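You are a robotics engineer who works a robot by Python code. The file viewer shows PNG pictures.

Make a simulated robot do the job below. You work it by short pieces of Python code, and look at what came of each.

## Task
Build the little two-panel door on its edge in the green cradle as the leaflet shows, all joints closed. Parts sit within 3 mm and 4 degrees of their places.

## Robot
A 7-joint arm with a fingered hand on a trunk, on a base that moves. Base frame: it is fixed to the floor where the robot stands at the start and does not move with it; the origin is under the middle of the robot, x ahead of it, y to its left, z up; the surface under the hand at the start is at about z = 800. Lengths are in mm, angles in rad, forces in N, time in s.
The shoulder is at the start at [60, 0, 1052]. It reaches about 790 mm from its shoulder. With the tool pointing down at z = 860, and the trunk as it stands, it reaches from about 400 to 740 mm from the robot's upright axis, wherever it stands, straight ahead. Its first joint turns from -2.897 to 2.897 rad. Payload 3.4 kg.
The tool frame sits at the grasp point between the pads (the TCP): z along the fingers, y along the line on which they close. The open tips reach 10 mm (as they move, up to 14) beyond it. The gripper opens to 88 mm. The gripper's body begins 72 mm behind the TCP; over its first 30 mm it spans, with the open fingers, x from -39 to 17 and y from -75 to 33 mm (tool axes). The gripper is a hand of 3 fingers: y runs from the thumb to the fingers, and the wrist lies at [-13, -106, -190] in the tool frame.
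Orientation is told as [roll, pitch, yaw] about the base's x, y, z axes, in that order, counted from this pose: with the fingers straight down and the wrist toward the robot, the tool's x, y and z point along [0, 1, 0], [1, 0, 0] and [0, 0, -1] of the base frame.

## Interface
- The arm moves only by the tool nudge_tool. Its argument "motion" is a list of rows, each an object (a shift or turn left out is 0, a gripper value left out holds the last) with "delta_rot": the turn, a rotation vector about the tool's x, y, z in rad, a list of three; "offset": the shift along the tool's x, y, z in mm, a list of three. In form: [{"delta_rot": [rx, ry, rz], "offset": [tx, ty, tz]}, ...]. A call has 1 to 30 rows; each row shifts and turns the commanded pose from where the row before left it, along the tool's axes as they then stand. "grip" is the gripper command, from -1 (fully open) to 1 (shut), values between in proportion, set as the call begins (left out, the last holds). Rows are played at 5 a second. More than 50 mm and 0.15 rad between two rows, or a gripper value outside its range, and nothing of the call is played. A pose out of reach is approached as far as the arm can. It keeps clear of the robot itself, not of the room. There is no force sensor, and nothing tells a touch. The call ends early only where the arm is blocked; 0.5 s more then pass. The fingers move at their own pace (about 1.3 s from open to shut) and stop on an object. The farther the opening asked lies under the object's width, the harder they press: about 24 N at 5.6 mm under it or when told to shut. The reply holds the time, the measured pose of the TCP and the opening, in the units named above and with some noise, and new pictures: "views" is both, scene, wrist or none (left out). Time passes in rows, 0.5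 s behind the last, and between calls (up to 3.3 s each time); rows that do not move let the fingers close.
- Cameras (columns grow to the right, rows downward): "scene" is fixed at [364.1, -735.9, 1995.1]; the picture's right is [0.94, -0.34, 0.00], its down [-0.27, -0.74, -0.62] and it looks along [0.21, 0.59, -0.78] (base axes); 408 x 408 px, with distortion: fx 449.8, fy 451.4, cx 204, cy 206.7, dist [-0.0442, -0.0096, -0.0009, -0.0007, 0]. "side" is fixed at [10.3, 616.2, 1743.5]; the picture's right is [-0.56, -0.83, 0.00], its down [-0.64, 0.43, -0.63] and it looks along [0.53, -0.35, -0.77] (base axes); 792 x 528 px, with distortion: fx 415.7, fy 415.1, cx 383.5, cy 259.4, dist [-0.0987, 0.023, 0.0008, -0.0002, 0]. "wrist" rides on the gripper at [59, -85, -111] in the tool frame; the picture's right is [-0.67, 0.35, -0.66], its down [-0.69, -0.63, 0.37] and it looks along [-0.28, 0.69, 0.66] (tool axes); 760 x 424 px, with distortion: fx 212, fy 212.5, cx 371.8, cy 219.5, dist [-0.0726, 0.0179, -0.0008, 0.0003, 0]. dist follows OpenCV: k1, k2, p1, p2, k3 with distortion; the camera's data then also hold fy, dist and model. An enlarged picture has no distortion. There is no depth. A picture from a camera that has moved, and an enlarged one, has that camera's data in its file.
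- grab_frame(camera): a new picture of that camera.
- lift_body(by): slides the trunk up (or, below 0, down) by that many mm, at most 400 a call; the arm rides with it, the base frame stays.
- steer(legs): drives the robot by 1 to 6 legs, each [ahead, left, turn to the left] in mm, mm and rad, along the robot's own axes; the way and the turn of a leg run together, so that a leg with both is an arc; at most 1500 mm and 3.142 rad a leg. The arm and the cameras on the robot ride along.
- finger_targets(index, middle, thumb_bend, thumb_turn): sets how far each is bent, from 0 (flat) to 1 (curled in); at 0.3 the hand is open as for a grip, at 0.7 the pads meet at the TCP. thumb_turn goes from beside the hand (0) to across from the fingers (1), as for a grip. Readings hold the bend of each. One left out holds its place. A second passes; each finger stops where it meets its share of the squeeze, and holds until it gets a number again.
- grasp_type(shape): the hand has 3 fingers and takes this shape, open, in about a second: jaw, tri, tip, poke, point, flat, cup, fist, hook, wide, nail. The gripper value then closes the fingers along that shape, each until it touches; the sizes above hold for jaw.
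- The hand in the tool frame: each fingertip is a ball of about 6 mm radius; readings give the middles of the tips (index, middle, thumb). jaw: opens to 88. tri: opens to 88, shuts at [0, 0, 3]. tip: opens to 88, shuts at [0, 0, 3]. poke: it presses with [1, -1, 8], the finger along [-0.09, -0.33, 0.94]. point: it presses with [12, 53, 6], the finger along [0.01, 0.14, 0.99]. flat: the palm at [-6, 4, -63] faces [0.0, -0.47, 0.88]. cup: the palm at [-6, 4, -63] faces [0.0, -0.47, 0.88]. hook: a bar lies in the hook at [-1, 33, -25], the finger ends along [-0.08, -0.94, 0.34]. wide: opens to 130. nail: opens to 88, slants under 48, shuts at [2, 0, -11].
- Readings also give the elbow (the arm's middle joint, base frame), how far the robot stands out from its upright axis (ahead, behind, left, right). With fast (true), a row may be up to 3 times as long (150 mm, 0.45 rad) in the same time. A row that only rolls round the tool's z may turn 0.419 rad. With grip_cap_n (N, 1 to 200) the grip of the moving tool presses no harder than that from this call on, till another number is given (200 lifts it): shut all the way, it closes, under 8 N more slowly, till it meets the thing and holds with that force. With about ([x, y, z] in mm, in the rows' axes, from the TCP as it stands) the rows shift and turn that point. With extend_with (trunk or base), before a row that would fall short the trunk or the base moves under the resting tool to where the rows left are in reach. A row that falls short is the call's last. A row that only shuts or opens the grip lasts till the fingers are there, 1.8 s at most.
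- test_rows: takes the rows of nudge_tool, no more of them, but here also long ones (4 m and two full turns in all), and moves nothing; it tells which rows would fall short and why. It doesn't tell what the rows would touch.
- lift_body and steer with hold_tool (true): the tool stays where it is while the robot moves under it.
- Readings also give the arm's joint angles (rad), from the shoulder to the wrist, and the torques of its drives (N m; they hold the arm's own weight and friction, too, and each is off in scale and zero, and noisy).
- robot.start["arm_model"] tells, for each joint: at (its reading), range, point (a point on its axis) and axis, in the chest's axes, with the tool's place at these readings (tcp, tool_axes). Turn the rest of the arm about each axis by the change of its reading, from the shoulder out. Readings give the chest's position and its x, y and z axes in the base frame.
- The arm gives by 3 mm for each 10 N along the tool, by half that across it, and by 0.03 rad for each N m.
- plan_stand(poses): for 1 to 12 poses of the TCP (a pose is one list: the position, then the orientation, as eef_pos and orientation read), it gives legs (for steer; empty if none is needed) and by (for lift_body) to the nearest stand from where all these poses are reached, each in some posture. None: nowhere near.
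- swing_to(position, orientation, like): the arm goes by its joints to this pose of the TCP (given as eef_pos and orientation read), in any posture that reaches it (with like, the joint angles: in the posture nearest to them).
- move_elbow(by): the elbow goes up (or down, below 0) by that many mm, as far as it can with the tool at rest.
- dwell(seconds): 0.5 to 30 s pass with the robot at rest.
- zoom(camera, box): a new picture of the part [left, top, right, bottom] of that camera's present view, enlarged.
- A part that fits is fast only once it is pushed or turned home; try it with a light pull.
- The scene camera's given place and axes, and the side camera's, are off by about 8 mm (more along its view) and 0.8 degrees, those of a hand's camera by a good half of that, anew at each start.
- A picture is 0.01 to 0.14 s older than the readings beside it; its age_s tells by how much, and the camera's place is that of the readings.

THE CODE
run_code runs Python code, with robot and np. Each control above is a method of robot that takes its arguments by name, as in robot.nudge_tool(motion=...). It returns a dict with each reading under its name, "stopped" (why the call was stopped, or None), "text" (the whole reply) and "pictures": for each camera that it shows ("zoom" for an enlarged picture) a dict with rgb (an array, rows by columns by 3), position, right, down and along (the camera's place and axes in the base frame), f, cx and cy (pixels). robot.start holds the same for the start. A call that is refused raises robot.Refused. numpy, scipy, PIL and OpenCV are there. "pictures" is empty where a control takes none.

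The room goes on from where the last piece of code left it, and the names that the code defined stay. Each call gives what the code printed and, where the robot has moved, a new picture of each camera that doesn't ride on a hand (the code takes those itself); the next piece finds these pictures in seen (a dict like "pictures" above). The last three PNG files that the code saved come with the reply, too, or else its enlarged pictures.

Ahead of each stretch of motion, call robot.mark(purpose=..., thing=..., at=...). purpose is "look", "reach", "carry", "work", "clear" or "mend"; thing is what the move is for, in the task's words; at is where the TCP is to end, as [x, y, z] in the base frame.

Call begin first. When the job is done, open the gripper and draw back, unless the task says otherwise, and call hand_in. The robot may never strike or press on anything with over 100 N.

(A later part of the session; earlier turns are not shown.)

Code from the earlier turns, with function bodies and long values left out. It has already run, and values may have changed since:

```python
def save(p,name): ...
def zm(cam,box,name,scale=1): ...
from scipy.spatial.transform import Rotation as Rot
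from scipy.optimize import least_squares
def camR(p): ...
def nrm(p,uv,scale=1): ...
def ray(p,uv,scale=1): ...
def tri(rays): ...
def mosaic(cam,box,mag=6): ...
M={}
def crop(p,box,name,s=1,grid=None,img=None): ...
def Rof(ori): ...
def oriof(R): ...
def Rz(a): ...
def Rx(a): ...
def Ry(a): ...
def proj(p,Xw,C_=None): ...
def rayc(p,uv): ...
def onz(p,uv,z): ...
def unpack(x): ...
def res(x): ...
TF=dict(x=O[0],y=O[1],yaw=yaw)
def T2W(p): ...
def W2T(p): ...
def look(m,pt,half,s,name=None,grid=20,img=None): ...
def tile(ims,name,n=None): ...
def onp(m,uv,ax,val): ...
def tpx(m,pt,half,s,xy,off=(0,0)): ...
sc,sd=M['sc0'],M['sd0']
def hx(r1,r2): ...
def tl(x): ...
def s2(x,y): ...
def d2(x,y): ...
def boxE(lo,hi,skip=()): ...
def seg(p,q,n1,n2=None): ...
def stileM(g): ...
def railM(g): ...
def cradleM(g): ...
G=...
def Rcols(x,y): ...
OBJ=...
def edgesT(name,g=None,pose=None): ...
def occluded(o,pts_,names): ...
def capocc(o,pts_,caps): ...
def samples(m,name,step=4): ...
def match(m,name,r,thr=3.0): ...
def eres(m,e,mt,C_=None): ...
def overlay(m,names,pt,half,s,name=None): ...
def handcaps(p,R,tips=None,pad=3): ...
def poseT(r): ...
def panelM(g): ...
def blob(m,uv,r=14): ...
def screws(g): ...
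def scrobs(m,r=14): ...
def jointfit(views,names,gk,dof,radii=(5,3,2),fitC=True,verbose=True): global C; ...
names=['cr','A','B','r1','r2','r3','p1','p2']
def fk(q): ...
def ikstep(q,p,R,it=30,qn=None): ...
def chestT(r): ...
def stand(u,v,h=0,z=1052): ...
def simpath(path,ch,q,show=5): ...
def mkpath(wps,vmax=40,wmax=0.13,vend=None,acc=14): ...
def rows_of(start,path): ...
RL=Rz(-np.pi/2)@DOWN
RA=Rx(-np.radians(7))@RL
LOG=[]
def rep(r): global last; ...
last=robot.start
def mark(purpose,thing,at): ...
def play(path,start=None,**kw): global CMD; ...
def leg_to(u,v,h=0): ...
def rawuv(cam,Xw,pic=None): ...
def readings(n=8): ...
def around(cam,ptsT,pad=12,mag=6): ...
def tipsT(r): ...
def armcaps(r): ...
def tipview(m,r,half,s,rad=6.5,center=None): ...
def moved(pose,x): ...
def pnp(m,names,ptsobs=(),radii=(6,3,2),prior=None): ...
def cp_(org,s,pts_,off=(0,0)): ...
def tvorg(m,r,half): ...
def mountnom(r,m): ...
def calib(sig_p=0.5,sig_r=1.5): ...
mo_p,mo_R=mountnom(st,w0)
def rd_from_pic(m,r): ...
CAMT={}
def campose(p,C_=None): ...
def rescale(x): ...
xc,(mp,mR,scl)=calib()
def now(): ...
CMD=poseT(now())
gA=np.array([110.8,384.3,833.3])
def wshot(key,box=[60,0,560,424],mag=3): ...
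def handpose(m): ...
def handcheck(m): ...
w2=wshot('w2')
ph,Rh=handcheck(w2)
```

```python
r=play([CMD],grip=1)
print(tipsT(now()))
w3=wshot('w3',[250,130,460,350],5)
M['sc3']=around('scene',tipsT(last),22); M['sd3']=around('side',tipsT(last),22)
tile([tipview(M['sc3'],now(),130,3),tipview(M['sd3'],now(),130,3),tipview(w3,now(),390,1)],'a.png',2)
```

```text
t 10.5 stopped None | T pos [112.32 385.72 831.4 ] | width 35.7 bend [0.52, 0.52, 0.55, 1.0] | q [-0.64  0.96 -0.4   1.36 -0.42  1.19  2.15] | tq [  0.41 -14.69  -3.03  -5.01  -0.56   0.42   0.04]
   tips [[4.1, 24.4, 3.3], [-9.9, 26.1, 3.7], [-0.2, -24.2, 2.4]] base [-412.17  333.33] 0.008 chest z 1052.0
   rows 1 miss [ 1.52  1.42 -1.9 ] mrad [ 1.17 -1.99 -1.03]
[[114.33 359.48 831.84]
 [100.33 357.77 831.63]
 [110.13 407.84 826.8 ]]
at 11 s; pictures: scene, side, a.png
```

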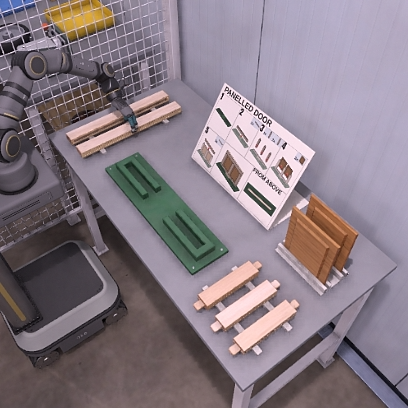

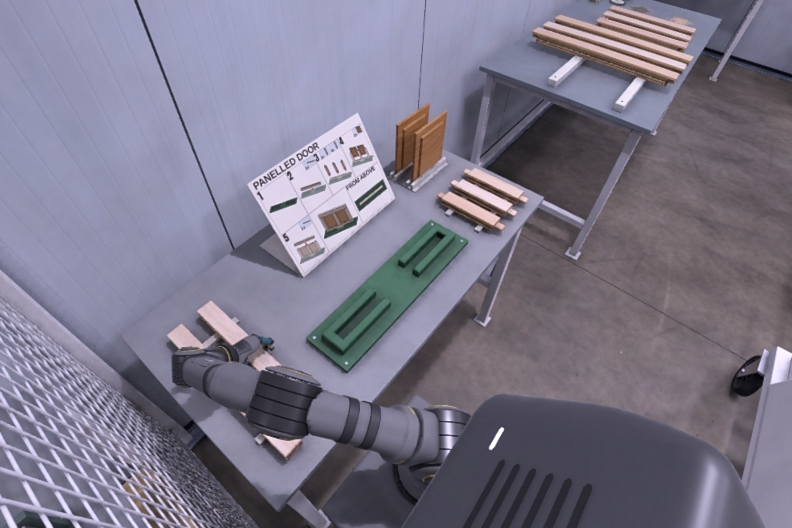

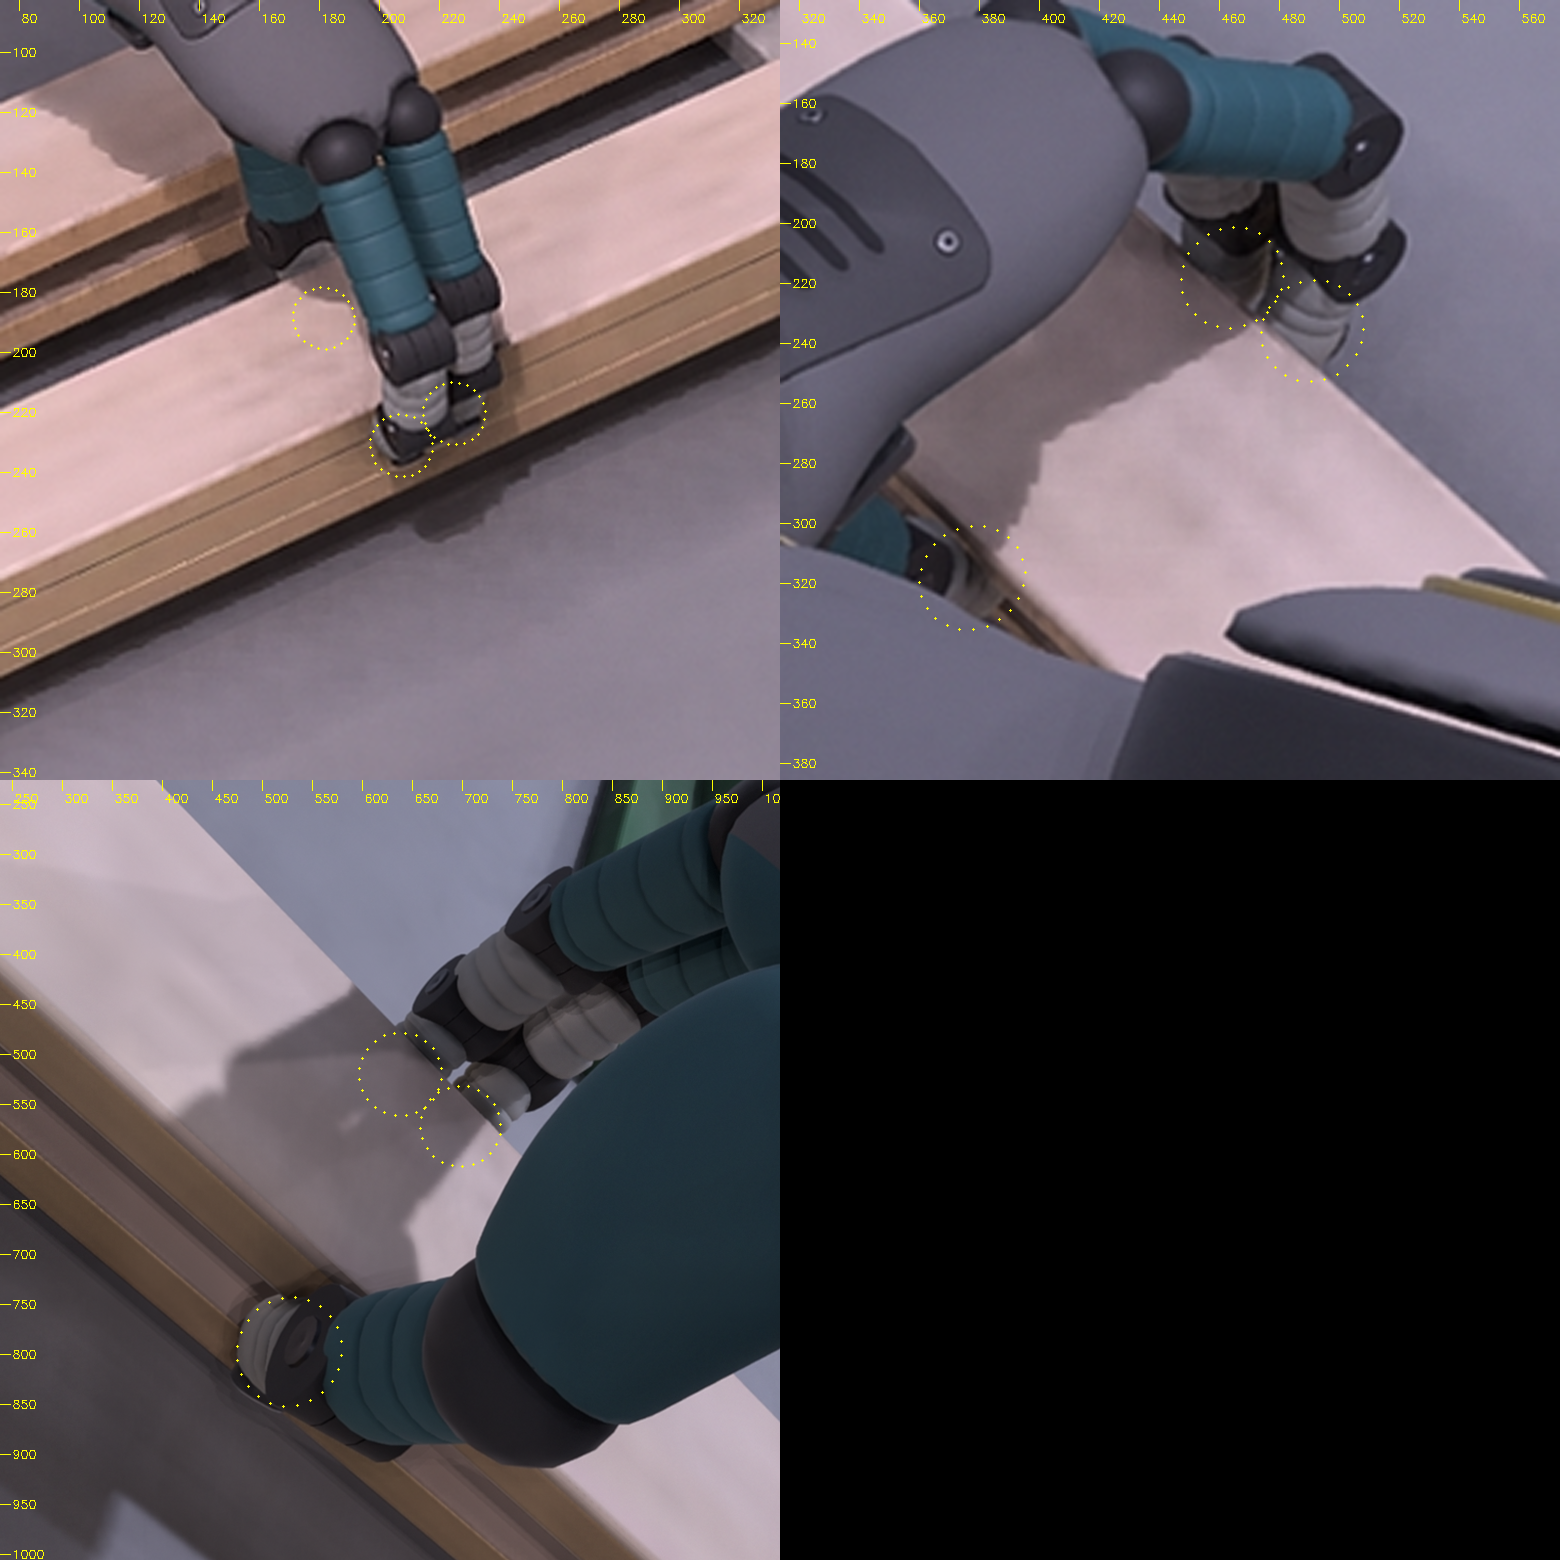

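```python
def corners(name):
    e=edgesT(name); return np.r_[e[:,0],e[:,1]]
def fshots(key,ptsT,cams=('scene','side'),pad=8,mag=6):
    out=[]; caps=armcaps(now())
    for c in cams:
        m=around(c,ptsT,pad,mag); m['caps']=caps; M[key+c]=m; out.append(m)
    return out
def fitobj(name,views,radii=(8,5,3,2),sig=(4,4,4,30,30,30),verbose=True):
    for r in radii:
        p0=OBJ[name]; mts=[(m,match(m,name,r)) for m in views]
        def f(x):
            e=edgesT(name,None,moved(p0,x)); return np.r_[np.concatenate([eres(m,e,mt)*m.get('w',1) for m,mt in mts]),x/np.array(sig)]
        s=least_squares(f,np.zeros(6),loss='cauchy',f_scale=max(0.6,r/4),x_scale=[1,1,1,5,5,5]); OBJ[name]=moved(p0,s.x)
    cov=np.linalg.inv(s.jac.T@s.jac)
    if verbose: print(name,'n',[len(mt[0]) for m,mt in mts],'med',[np.median(np.abs(eres(m,edgesT(name),mt))).round(2) if len(mt[0]) else None for m,mt in mts],'sd',np.sqrt(np.diag(cov)),'pos',OBJ[name][0])
    return OBJ[name]
def rv(R,Rref=np.eye(3)): return Rot.from_matrix(R@Rref.T).as_rotvec()*1e3
A0=OBJ['A']; B0=OBJ['B']
vs=fshots('g1',corners('A'))
fitobj('A',vs); print(OBJ['A'][0]-A0[0],rv(OBJ['A'][1],A0[1]))
tile([overlay(v,['A'],OBJ['A'][0],h,800/(2*h)) for v,h in zip(vs,(360,520))],'a.png')
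```

```text
A n [344, 139] med [np.float64(0.12), np.float64(0.17)] sd [0.11 0.15 0.15 2.44 0.85 0.9 ] pos [109.49 385.1  828.06]
[-0.4   0.56  1.05] [35.75  0.02 -9.08]
at 11 s; pictures: a.png
```

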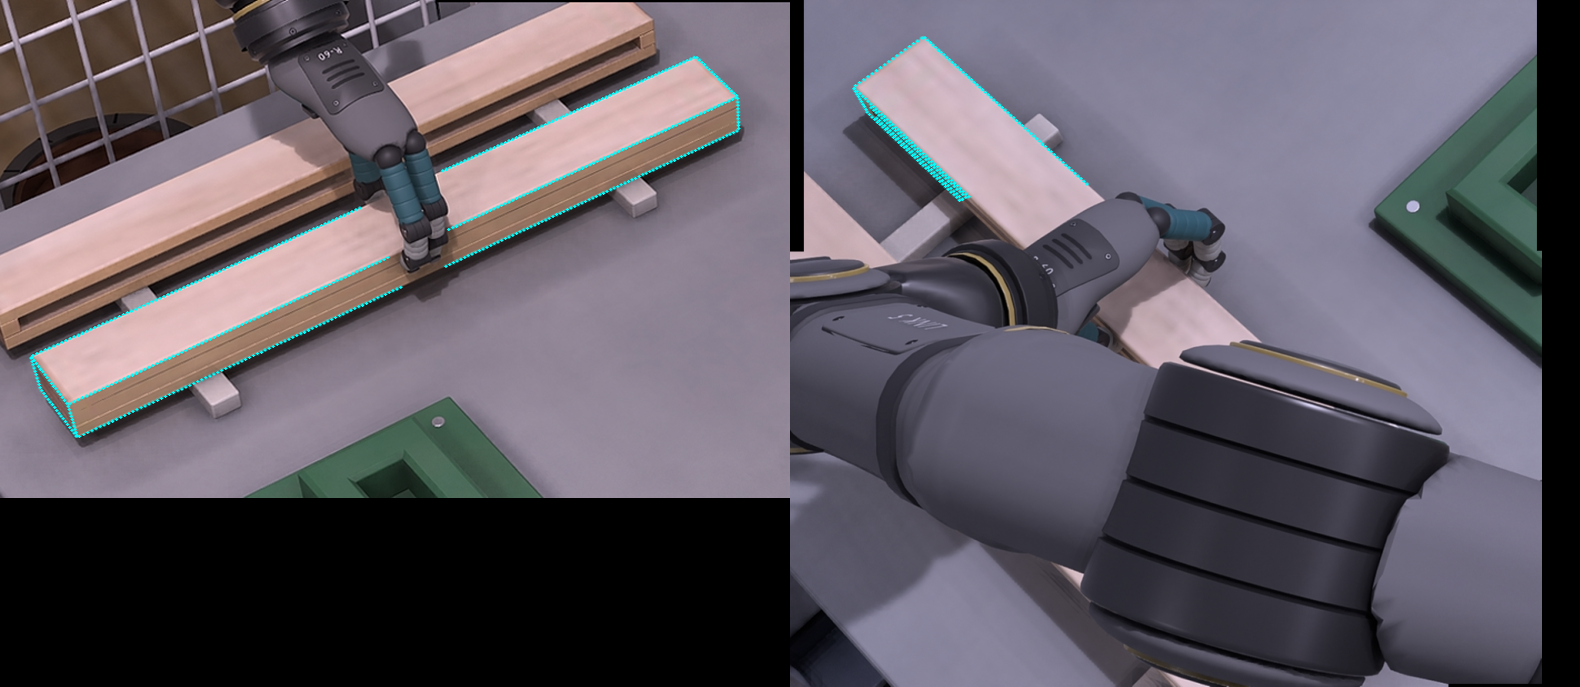

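```python
def rollpath(start,piv,dth,shift,n=13,lift=3,endz=-1.0):
    out=[]
    for k in range(1,n+1):
        t=k/n; s=t*t*(3-2*t)*0.7+0.3*t
        Rr=Rx(dth*s); d=np.array([0,shift*s,lift*np.sin(np.pi*s)**0.7+endz*s if s<0.999 else endz])
        out.append((piv+Rr@(start[0]-piv)+d,Rr@start[1]))
    return out
piv=np.array([110,362.8,814.2])
path=rollpath(CMD,piv,np.radians(72),22)
print(robot.test_rows(motion=rows_of(CMD,path))['text'])
simpath(path,chestT(last),last['joint angles'],4)
h0=poseT(now()); inh=((OBJ['A'][0]-h0[0])@h0[1],h0[1].T@OBJ['A'][1])
mark('work','first stile',path[-1][0])
r=play(path)
def follow(name,inh):
    p,R=poseT(now()); OBJ[name]=(p+R@inh[0],R@inh[1])
follow('A',inh); pred=OBJ['A']
vs=fshots('g2',corners('A')); fitobj('A',vs); print(OBJ['A'][0]-pred[0],rv(OBJ['A'][1],pred[1]),np.degrees(rv(OBJ['A'][1],A0[1])/1e3))
def boxc(name,hx):
    p,R=OBJ[name]; return np.array([p+R@(np.array([a,b,c])*hx) for a in(-1,1) for b in(-1,1) for c in(-1,1)])
SH=np.array([G['T'],G['L'],G['W']])/2
print(boxc('A',SH)); print(tipsT(now()))
tile([overlay(v,['A'],OBJ['A'][0],h,800/(2*h)) for v,h in zip(vs,(360,520))],'a.png')
```

```text
every row is in reach
fingertips at the last pose, as now bent (base frame): [[552.0, 595.0, 816.0], [539.0, 591.0, 815.0], [543.0, 613.0, 861.0]]
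0 [111. 384. 835.] q [-0.63  0.93 -0.41  1.39 -0.39  1.16  2.12] err 0.0 elb [-162.  460. 1183.] wr [  98.  505. 1016.]
4 [111. 382. 843.] q [-0.43  0.74 -0.32  1.53 -0.14  0.96  1.84] err 0.0 elb [-167.  410. 1222.] wr [  98.  424. 1056.]
8 [111. 376. 844.] q [ 0.01  0.71 -0.07  1.58  0.28  0.89  1.33] err 0.0 elb [-159.  333. 1228.] wr [  98.  310. 1051.]
12 [111. 373. 840.] q [0.27 0.82 0.09 1.52 0.51 0.97 1.04] err 0.0 elb [-147.  284. 1206.] wr [  98.  246. 1016.]
t 14.7 stopped None | T pos [109.43 373.95 840.3 ] | width 35.1 bend [0.52, 0.52, 0.58, 1.0] | q [0.31 0.82 0.15 1.52 0.46 0.96 1.08] | tq [ -0.29 -14.45   1.19  -4.99   0.44   0.19   0.01]
   tips [[4.2, 25.9, 2.8], [-10.1, 26.8, 3.5], [-0.5, -24.6, 1.4]] base [-412.17  333.33] 0.008 chest z 1051.0
   rows 13 miss [-1.37  0.67  0.75] mrad [ 3.54 -0.   -0.27]
A n [389, 452] med [np.float64(0.34), np.float64(0.28)] sd [0.1  0.03 0.06 1.22 0.39 0.19] pos [108.12 378.63 839.65]
[-1.48  0.85  0.75] [-19.16 -13.51  11.57] [73.03  0.09  0.79]
[[-111.14  382.    813.19]
 [-111.55  395.03  855.93]
 [ 327.55  386.87  815.86]
 [ 327.15  399.91  858.59]
 [-110.91  357.36  820.71]
 [-111.32  370.4   863.44]
 [ 327.78  362.23  823.38]
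 [ 327.37  375.27  866.11]]
[[114.61 365.23 814.55]
 [100.31 365.48 813.43]
 [109.88 385.24 860.93]]
at 15 s; pictures: scene, side, a.png
```

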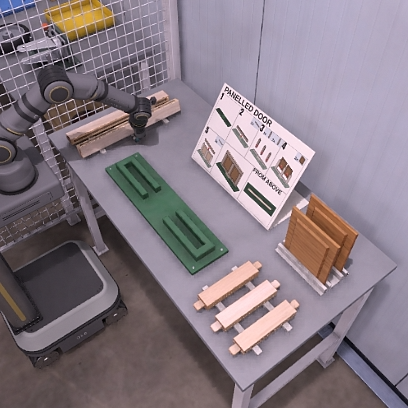

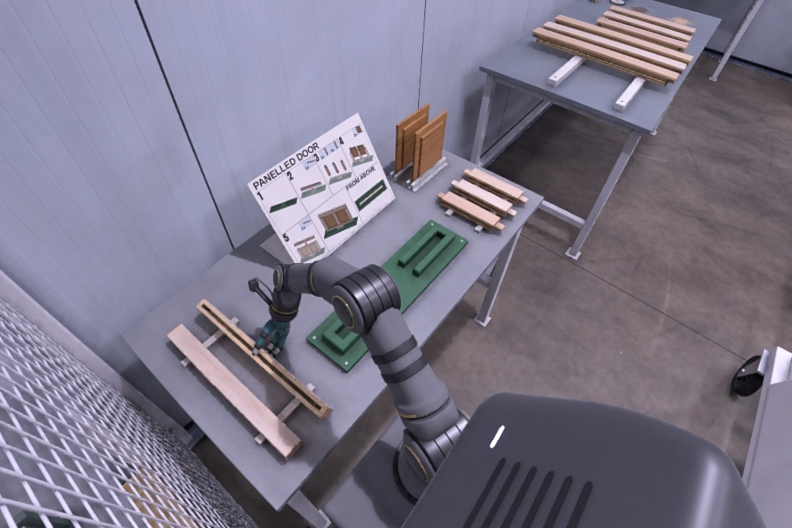

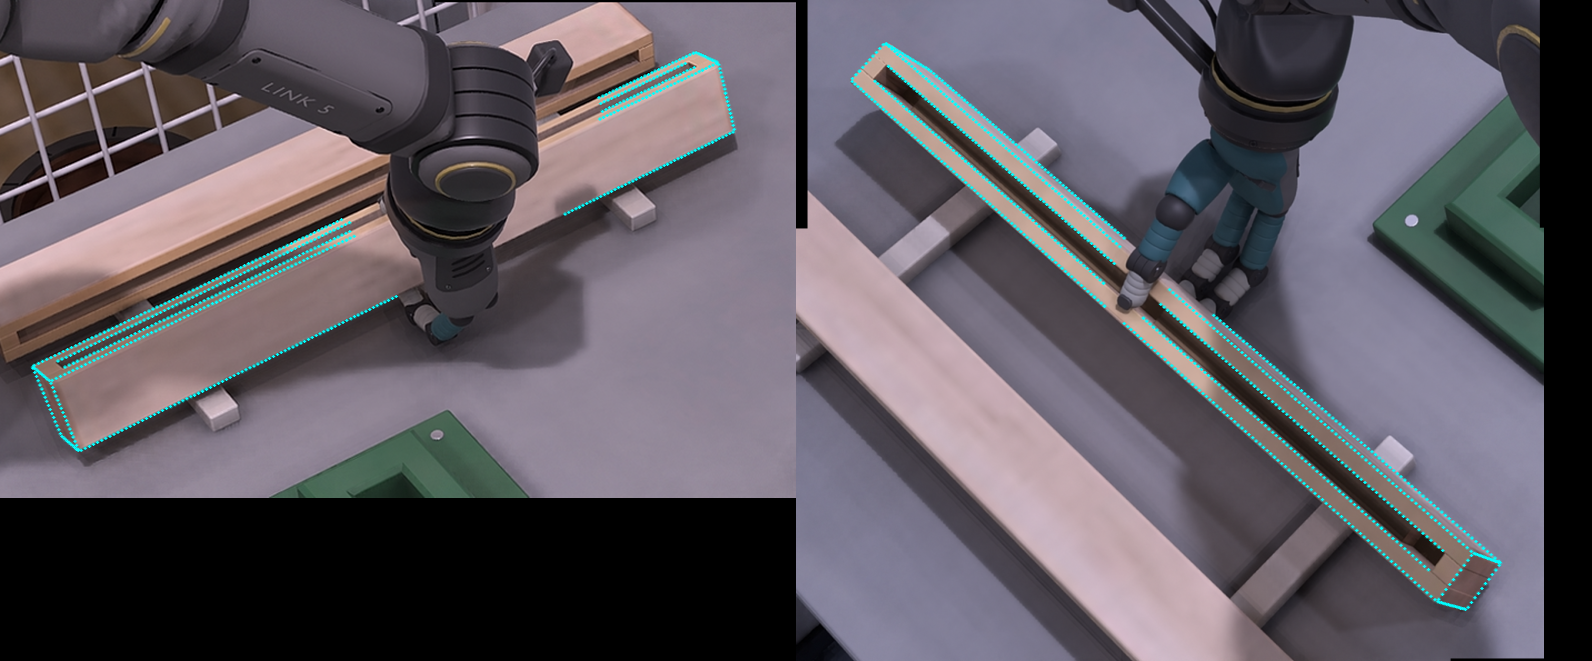

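```python
mark('clear','first stile',CMD[0]+[0,-30,10])
r=rep(robot.finger_targets(index=0.5,middle=0.5,thumb_bend=0.42))
print(tipsT(now()))
vs=fshots('g3',corners('A')); fitobj('A',vs); print(np.degrees(rv(OBJ['A'][1],A0[1])/1e3)); print(boxc('A',SH))
tile([overlay(v,['A'],OBJ['A'][0],h,800/(2*h)) for v,h in zip(vs,(360,520))],'a.png')
```

```text
t 16.1 stopped None | T pos [108.9  373.59 840.4 ] | width 51.3 bend [0.5, 0.52, 0.43, 1.0] | q [0.31 0.82 0.15 1.52 0.46 0.96 1.08] | tq [ -0.23 -12.69   0.81  -4.71   0.19   0.12   0.02]
   tips [[4.3, 28.2, 2.5], [-9.3, 25.7, 2.7], [-4.4, -38.0, 2.0]] base [-412.17  333.33] 0.008 chest z 1051.0
[[113.71 363.99 812.88]
 [100.11 365.2  815.08]
 [105.01 391.38 873.15]]
A n [149, 148] med [np.float64(0.25), np.float64(0.1)] sd [0.23 0.1  0.12 4.84 0.64 0.27] pos [104.82 378.17 841.83]
[73.61  0.49  0.51]
[[-114.65  381.73  817.16]
 [-114.71  394.34  860.03]
 [ 324.05  386.71  816.36]
 [ 323.99  399.32  859.23]
 [-114.35  357.02  824.43]
 [-114.42  369.63  867.3 ]
 [ 324.35  362.    823.63]
 [ 324.28  374.61  866.5 ]]
at 16 s; pictures: scene, side, a.png
```

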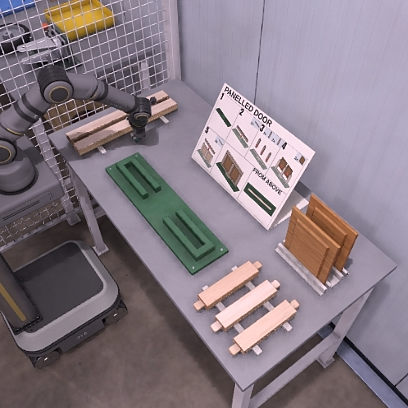

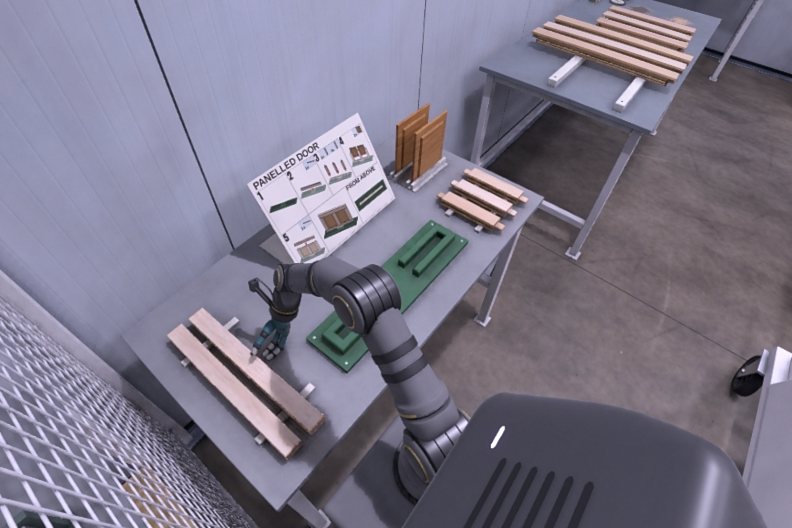

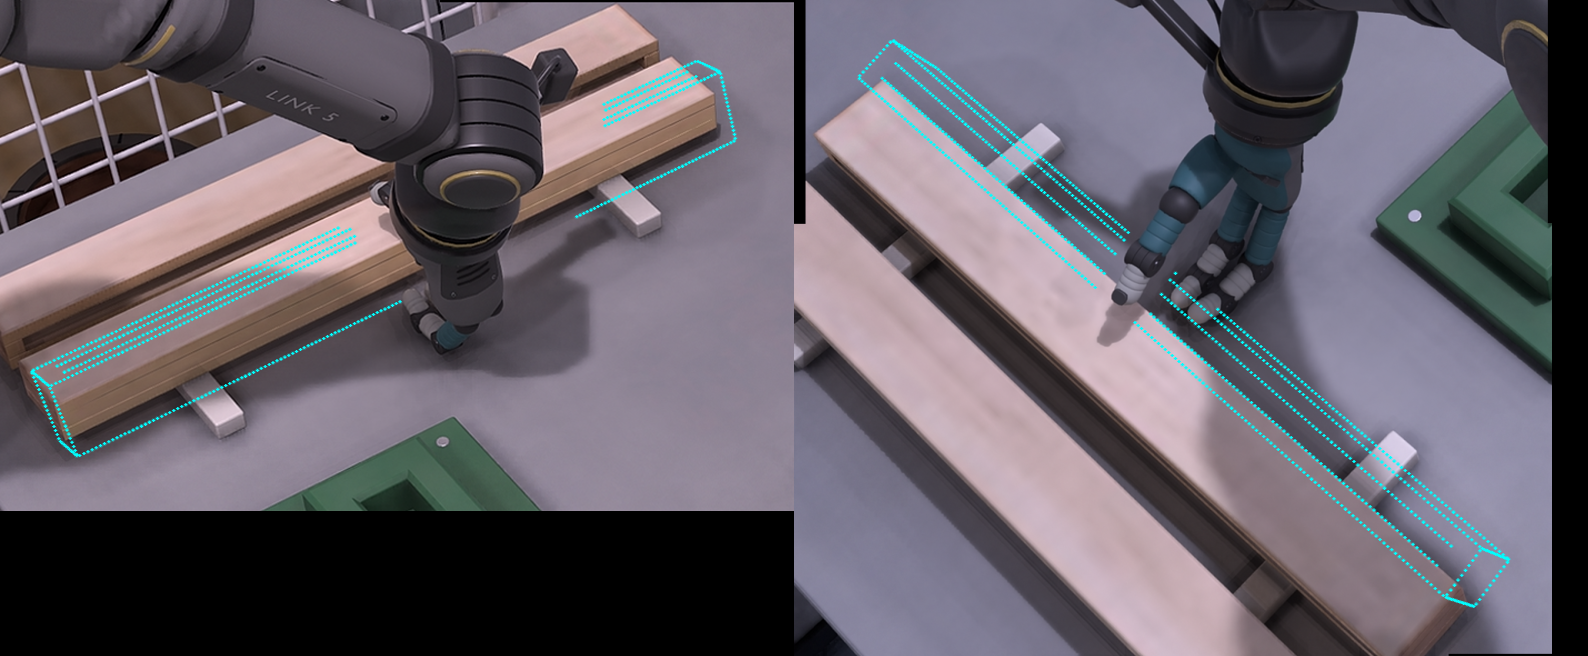

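```python
OBJ['A']=(A0[0]+[0,22,0],A0[1])
fitobj('A',vs,radii=(12,8,5,3,2)); print(rv(OBJ['A'][1],A0[1])); print(boxc('A',SH))
fitobj('B',vs); print(OBJ['B'][0]-B0[0],rv(OBJ['B'][1],B0[1])); OBJ['B']=B0
c=tipsT(now())[:2].mean(0)+[0,-15,8]
w4=wshot('w4',[300,130,460,300],6)
tile([tipview(vs[0],now(),100,4,center=c),tipview(vs[1],now(),130,3.05,center=c),tipview(w4,now(),400,1,center=c),overlay(vs[1],['A','B'],OBJ['A'][0],520,800/1040)],'a.png',2)
```

```text
A n [254, 536] med [np.float64(0.15), np.float64(0.19)] sd [0.1  0.02 0.07 2.07 0.4  0.16] pos [107.93 408.09 827.3 ]
[ 9.23 -0.42 12.3 ]
[[-111.15  383.27  814.11]
 [-111.68  427.94  814.53]
 [ 327.55  388.47  814.32]
 [ 327.02  433.14  814.73]
 [-111.16  383.03  839.87]
 [-111.69  427.71  840.29]
 [ 327.54  388.23  840.08]
 [ 327.01  432.9   840.49]]
B n [192, 158] med [np.float64(0.21), np.float64(0.28)] sd [0.27 0.06 0.1  3.99 0.64 0.33] pos [109.76 474.29 827.32]
[-0.03  0.01  0.29] [ 6.02 -0.3  -0.34]
at 16 s; pictures: a.png
```

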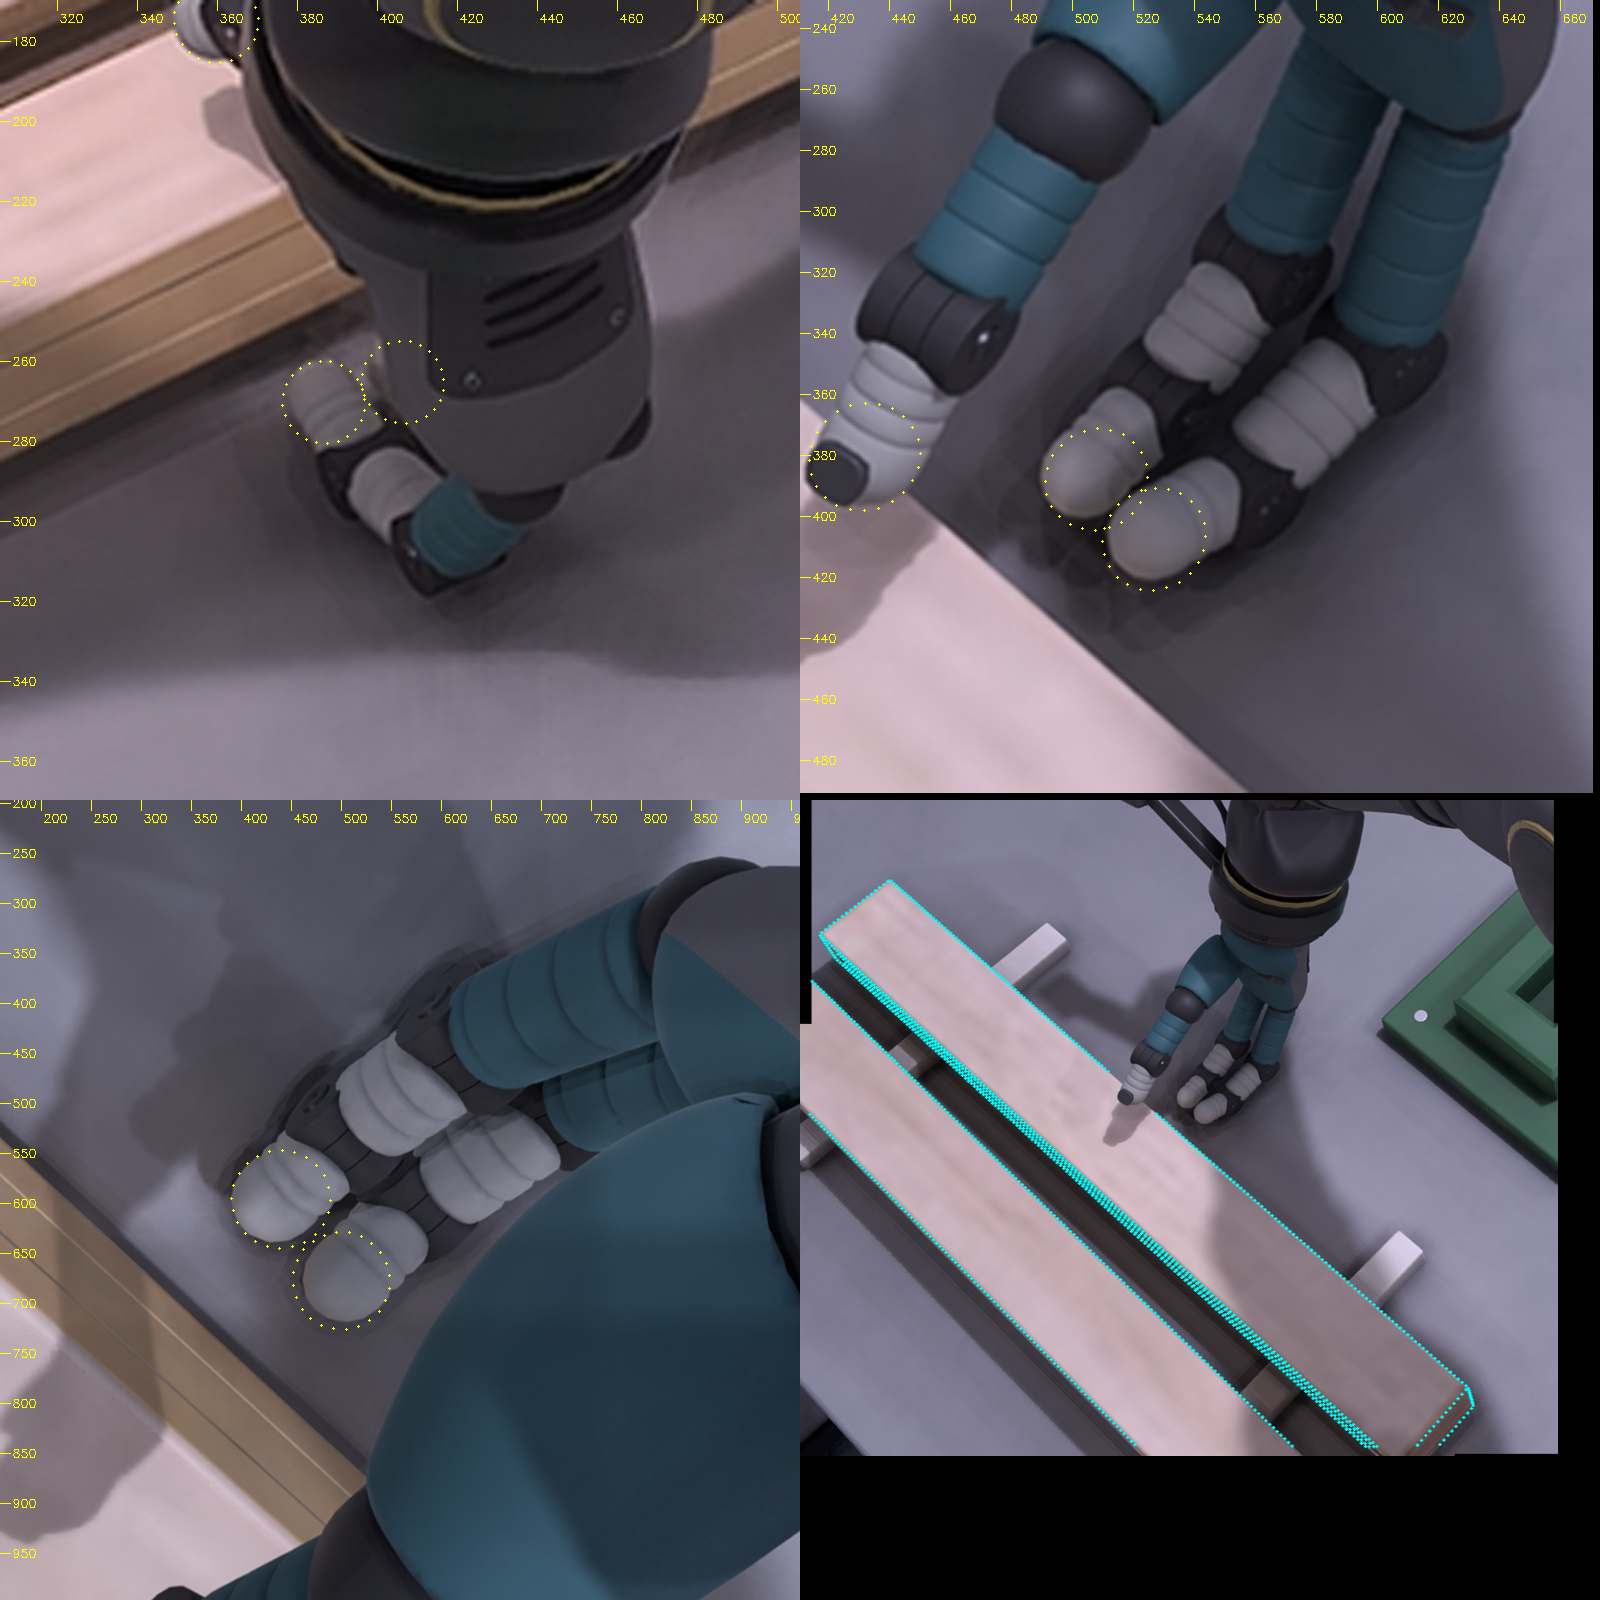

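```python
def org(m,c,half):
    q=proj(m,T2W(c))[0]; return (max(0,int(q[0]-half)),max(0,int(q[1]-half)))
p,R=poseT(now())
for n,a,b in [('mid pip pin',(411,553),(1405,365)),('mid dip pin',(333,470),(1270,507))]:
    x,e=tri([rayc(vs[0],cp_(org(vs[0],c,100),4,[a])[0]),rayc(vs[1],cp_(org(vs[1],c,130),3.05,[b],(800,0))[0])]); x=W2T(x); print(n,x,(x-p)@R,e)
for n,a,b in [('idx pip',(490,1045),(1263,255)),('idx dip',(360,1145),(1160,385)),('mid pip',(550,1115),(1378,352)),('mid dip',(405,1205),(1245,475))]:
    x,e=tri([rayc(w4,cp_(org(w4,c,400),1,[a],(0,800))[0]),rayc(vs[1],cp_(org(vs[1],c,130),3.05,[b],(800,0))[0])]); x=W2T(x); print(n,x,(x-p)@R,e)
print(R)
# thumb joints at the 45 mm grip, from the earlier pictures
print([ (r['t'],r['bend'],r['fingertips']) for r in LOG])
```

```text
mid pip pin [ 93.69 327.39 814.41] [-15.79  42.23 -31.3 ] [0.2, 0.2]
mid dip pin [ 93.41 352.16 813.22] [-16.02  32.87  -8.33] [0.5, 0.5]
idx pip [116.15 329.5  822.33] [  6.67  34.15 -32.76] [0.9, 0.9]
idx dip [114.69 350.18 817.76] [  5.25  29.59 -12.08] [0.6, 0.6]
mid pip [ 99.54 329.01 812.53] [ -9.93  43.24 -29.05] [1.1, 1.1]
mid dip [100.81 351.73 810.59] [-8.62 35.45 -7.63] [1.2, 1.2]
[[ 1.   -0.   -0.  ]
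 [ 0.   -0.42  0.91]
 [-0.   -0.91 -0.42]]
[(3.8, [0.4, 0.4, 0.4, 0.99], [[4.7, 39.7, 3.5], [-9.2, 39.1, 3.0], [0.4, -39.7, 2.5]]), (6.6, [0.4, 0.4, 0.4, 0.99], [[4.7, 39.7, 3.5], [-9.2, 39.1, 3.0], [0.4, -39.7, 2.5]]), (8.1, [0.4, 0.4, 0.4, 0.99], [[4.7, 39.7, 3.5], [-9.2, 39.1, 3.0], [0.4, -39.7, 2.5]]), (10.5, [0.52, 0.52, 0.55, 1.0], [[4.1, 24.4, 3.3], [-9.9, 26.1, 3.7], [-0.2, -24.2, 2.4]]), (14.7, [0.52, 0.52, 0.58, 1.0], [[4.2, 25.9, 2.8], [-10.1, 26.8, 3.5], [-0.5, -24.6, 1.4]]), (16.1, [0.5, 0.52, 0.43, 1.0], [[4.3, 28.2, 2.5], [-9.3, 25.7, 2.7], [-4.4, -38.0, 2.0]])]
at 16 s; pictures: none, as the robot has not moved
```

```python
A1=OBJ['A']; RT=Rz(0.012)@RL
mark('mend','first stile',[108,408,839])
r=play(mkpath([CMD,(CMD[0]+[0,2,22],Rx(np.radians(50))@RL),(np.array([108,408,872.]),RT)],vmax=35))
r=rep(robot.grasp_type(shape='tip')); print(r['text'])
w5=wshot('w5',[60,0,560,424],3)
pnp(w5,['A','B','cr'],radii=(8,5,3,2)); ph,Rh=handcheck(w5)
vs=fshots('g5',tipsT(now()),pad=20)
tile([tipview(vs[0],now(),130,3),tipview(vs[1],now(),130,3),tipview(w5,now(),390,1)],'a.png',2)
```

```text
t 19.1 stopped None | T pos [107.71 408.29 872.  ] | width 50.4 bend [0.5, 0.5, 0.44, 1.0] | q [-0.6   0.81 -0.33  1.4  -0.39  1.22  2.09] | tq [ -0.49 -12.47  -2.05  -5.01  -0.43   0.25   0.08]
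   tips [[5.6, 27.7, 2.7], [-9.1, 28.5, 2.3], [-4.9, -37.3, 1.6]] base [-412.17  333.33] 0.008 chest z 1051.0
   rows 12 miss [-0.29  0.29 -0.  ] mrad [-0.97 -2.01  2.73]
t 20.0 stopped None | T pos [107.8  408.26 872.1 ] | width 84.1 bend [0.31, 0.9, 0.21, 0.99] | q [-0.6   0.81 -0.33  1.4  -0.39  1.22  2.09] | tq [  0.01 -12.98  -2.    -4.74  -0.36   0.16   0.06]
   tips [[0.8, 48.3, 2.3], [-8.4, -3.2, -35.7], [0.5, -49.2, 1.7]] base [-412.17  333.33] 0.008 chest z 1051.0
t: 20.0
eef_pos: [533.0, 633.7, 872.1]
orientation: [0.002, -0.001, -1.265]
width: 84.1
shape: tip
bend: [0.31, 0.9, 0.21, 0.99]
fingertips: [[0.8, 48.3, 2.3], [-8.4, -3.2, -35.7], [0.5, -49.2, 1.7]]
joint angles: [-0.602, 0.813, -0.332, 1.398, -0.391, 1.216, 2.091]
joint torques: [0.01, -12.98, -2.0, -4.74, -0.36, 0.16, 0.06]
elbow: [251.5, 591.2, 1209.0]
trunk travel left (down, up): [-525.0, 65.0]
robot x, y, heading: [56.4, 412.7, 0.299]
stands out: [598.0, 245.0, 261.0, 260.0]
chest position: [54.2, 414.0, 1051.0]
chest axes: [[0.957, 0.2899, 0.0], [-0.2899, 0.957, -0.0009], [-0.0003, 0.0009, 1.0]]
pnp n 823 med 0.27 sd [0.27 0.05 0.06 0.33 0.56 0.27]
hand by picture [107.42 407.46 871.16] minus reading [ 0.82 -0.89  0.68] [-0.92 -0.82  0.37]
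at 20 s; pictures: scene, side, a.png
```

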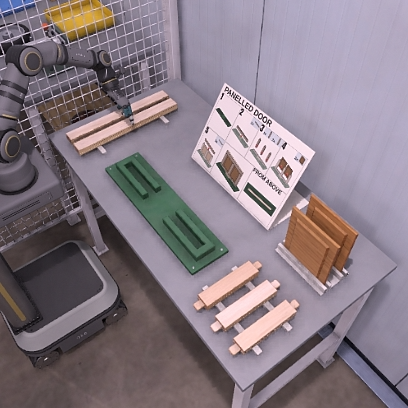

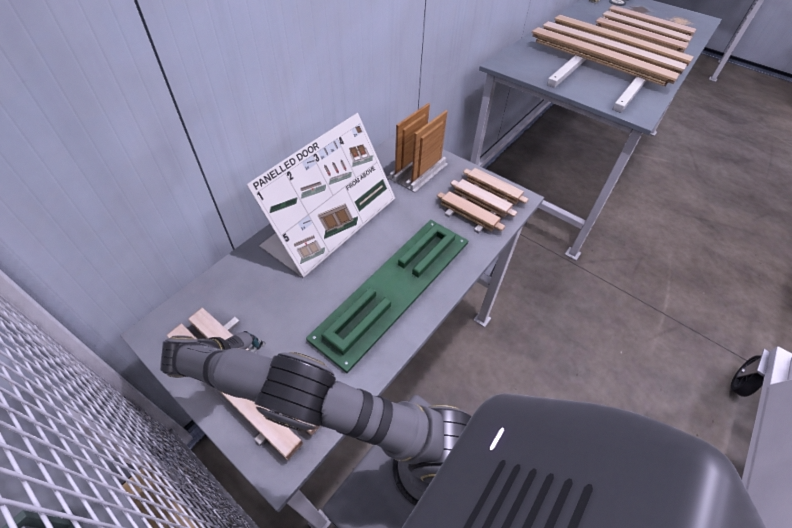

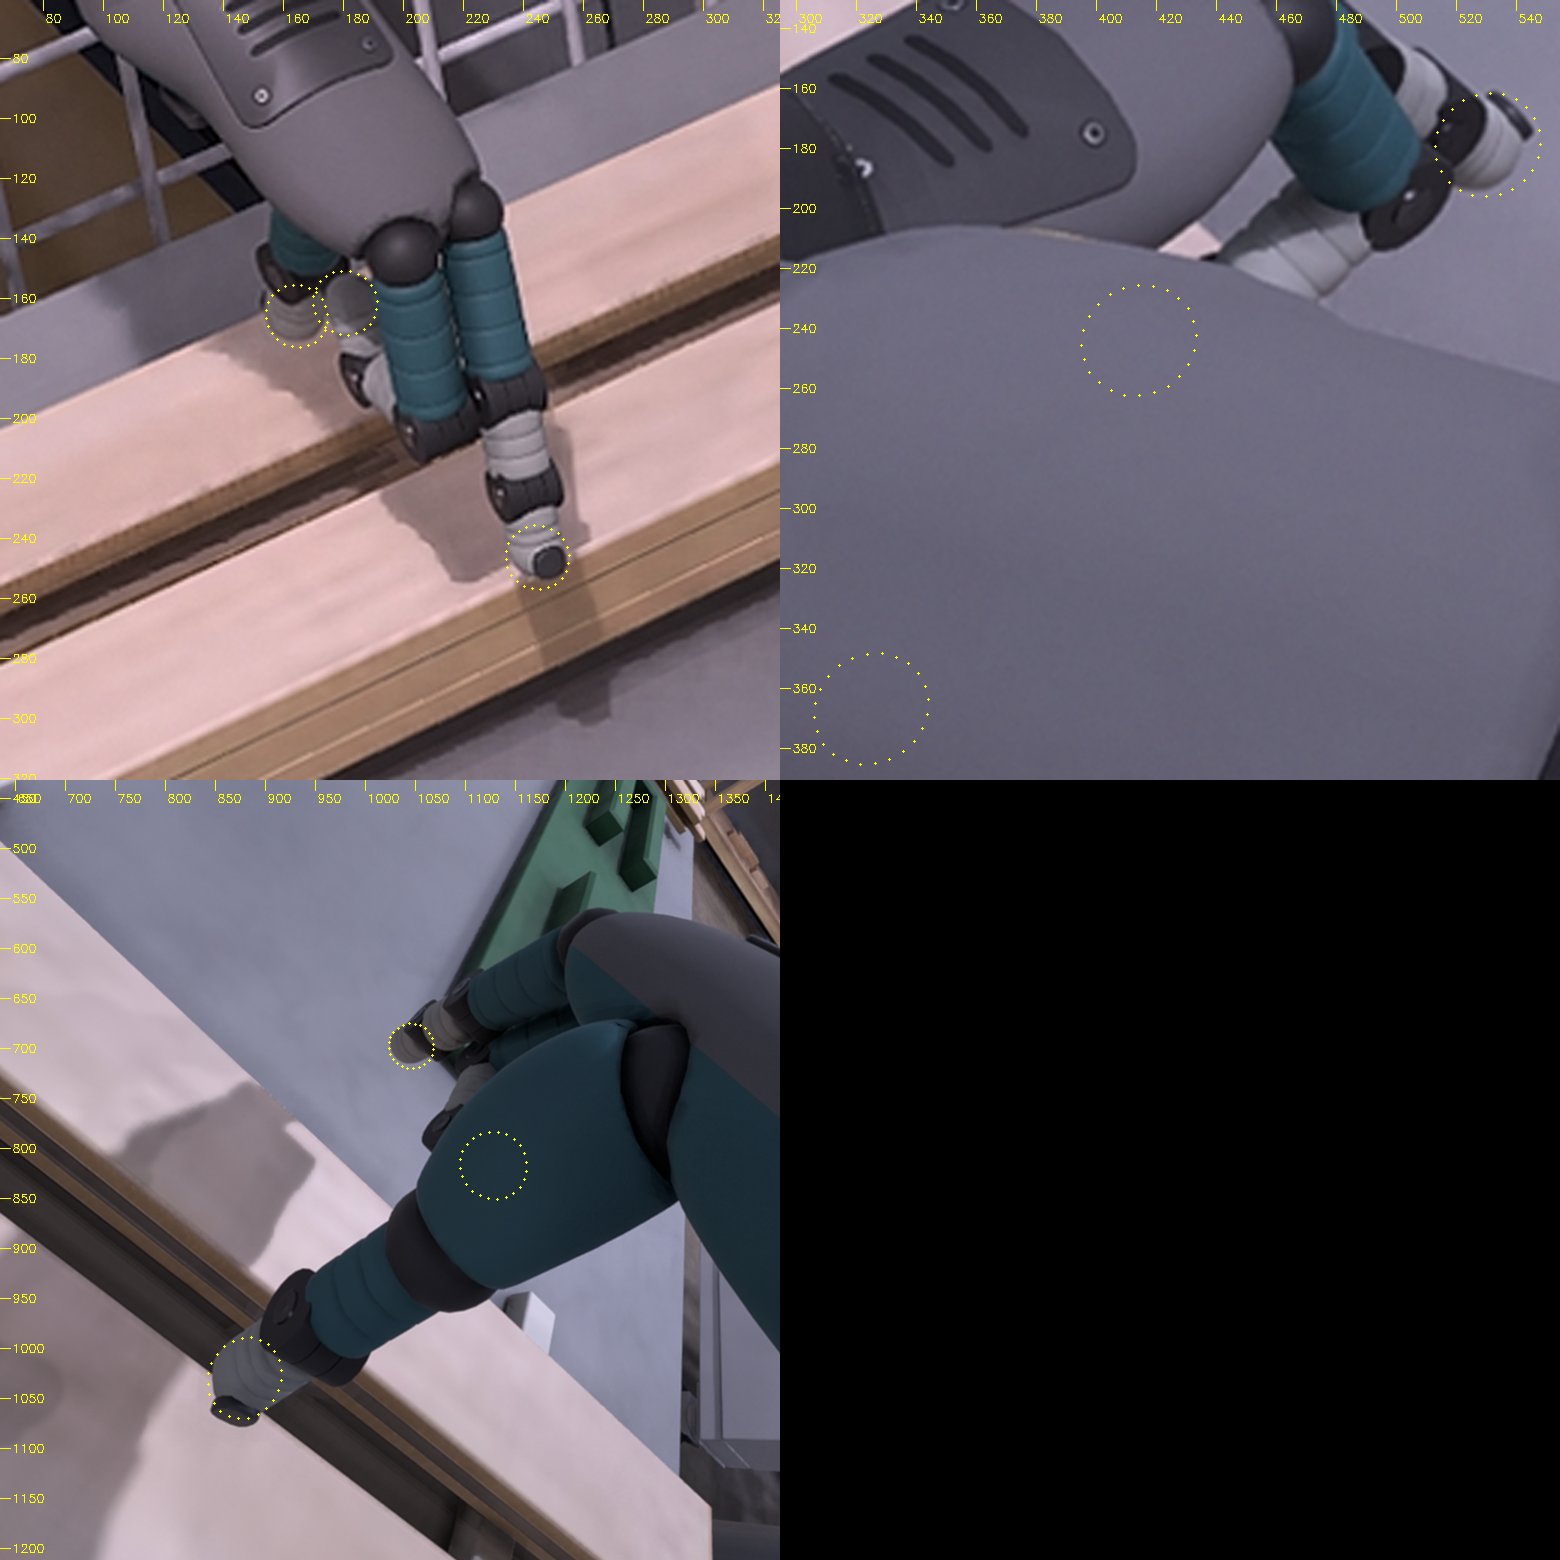

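```python
r=play(mkpath([CMD,(np.array([108,408.3,839.6]),RT)],vmax=7),grip=-0.2)
w6=wshot('w6',[60,0,560,424],3)
pnp(w6,['A','B','cr'],radii=(8,5,3,2)); ph,Rh=handcheck(w6)
print(ph+np.array(last['fingertips'])@Rh.T)
tile([tipview(w6,now(),300,2)],'a.png')
```

```text
t 21.5 stopped None | T pos [107.42 409.42 839.6 ] | width 50.5 bend [0.46, 0.93, 0.48, 1.0] | q [-0.57  0.88 -0.29  1.39 -0.41  1.17  2.14] | tq [  0.39 -12.62  -1.58  -4.95  -0.38   0.13   0.07]
   tips [[-0.2, 32.3, 3.6], [-8.4, -3.0, -40.3], [0.0, -32.3, 2.3]] base [-412.17  333.33] 0.008 chest z 1051.3
   rows 5 miss [-0.58  1.12  0.  ] mrad [-1.   -0.01  2.73]
pnp n 796 med 0.28 sd [0.26 0.04 0.05 0.3  0.45 0.27]
hand by picture [108.02 408.68 839.87] minus reading [ 0.08 -0.16  1.22] [-0.48 -0.48 -1.17]
[[108.2  376.37 836.35]
 [ 99.59 411.68 880.17]
 [107.64 440.97 837.49]]
at 22 s; pictures: scene, side, a.png
```

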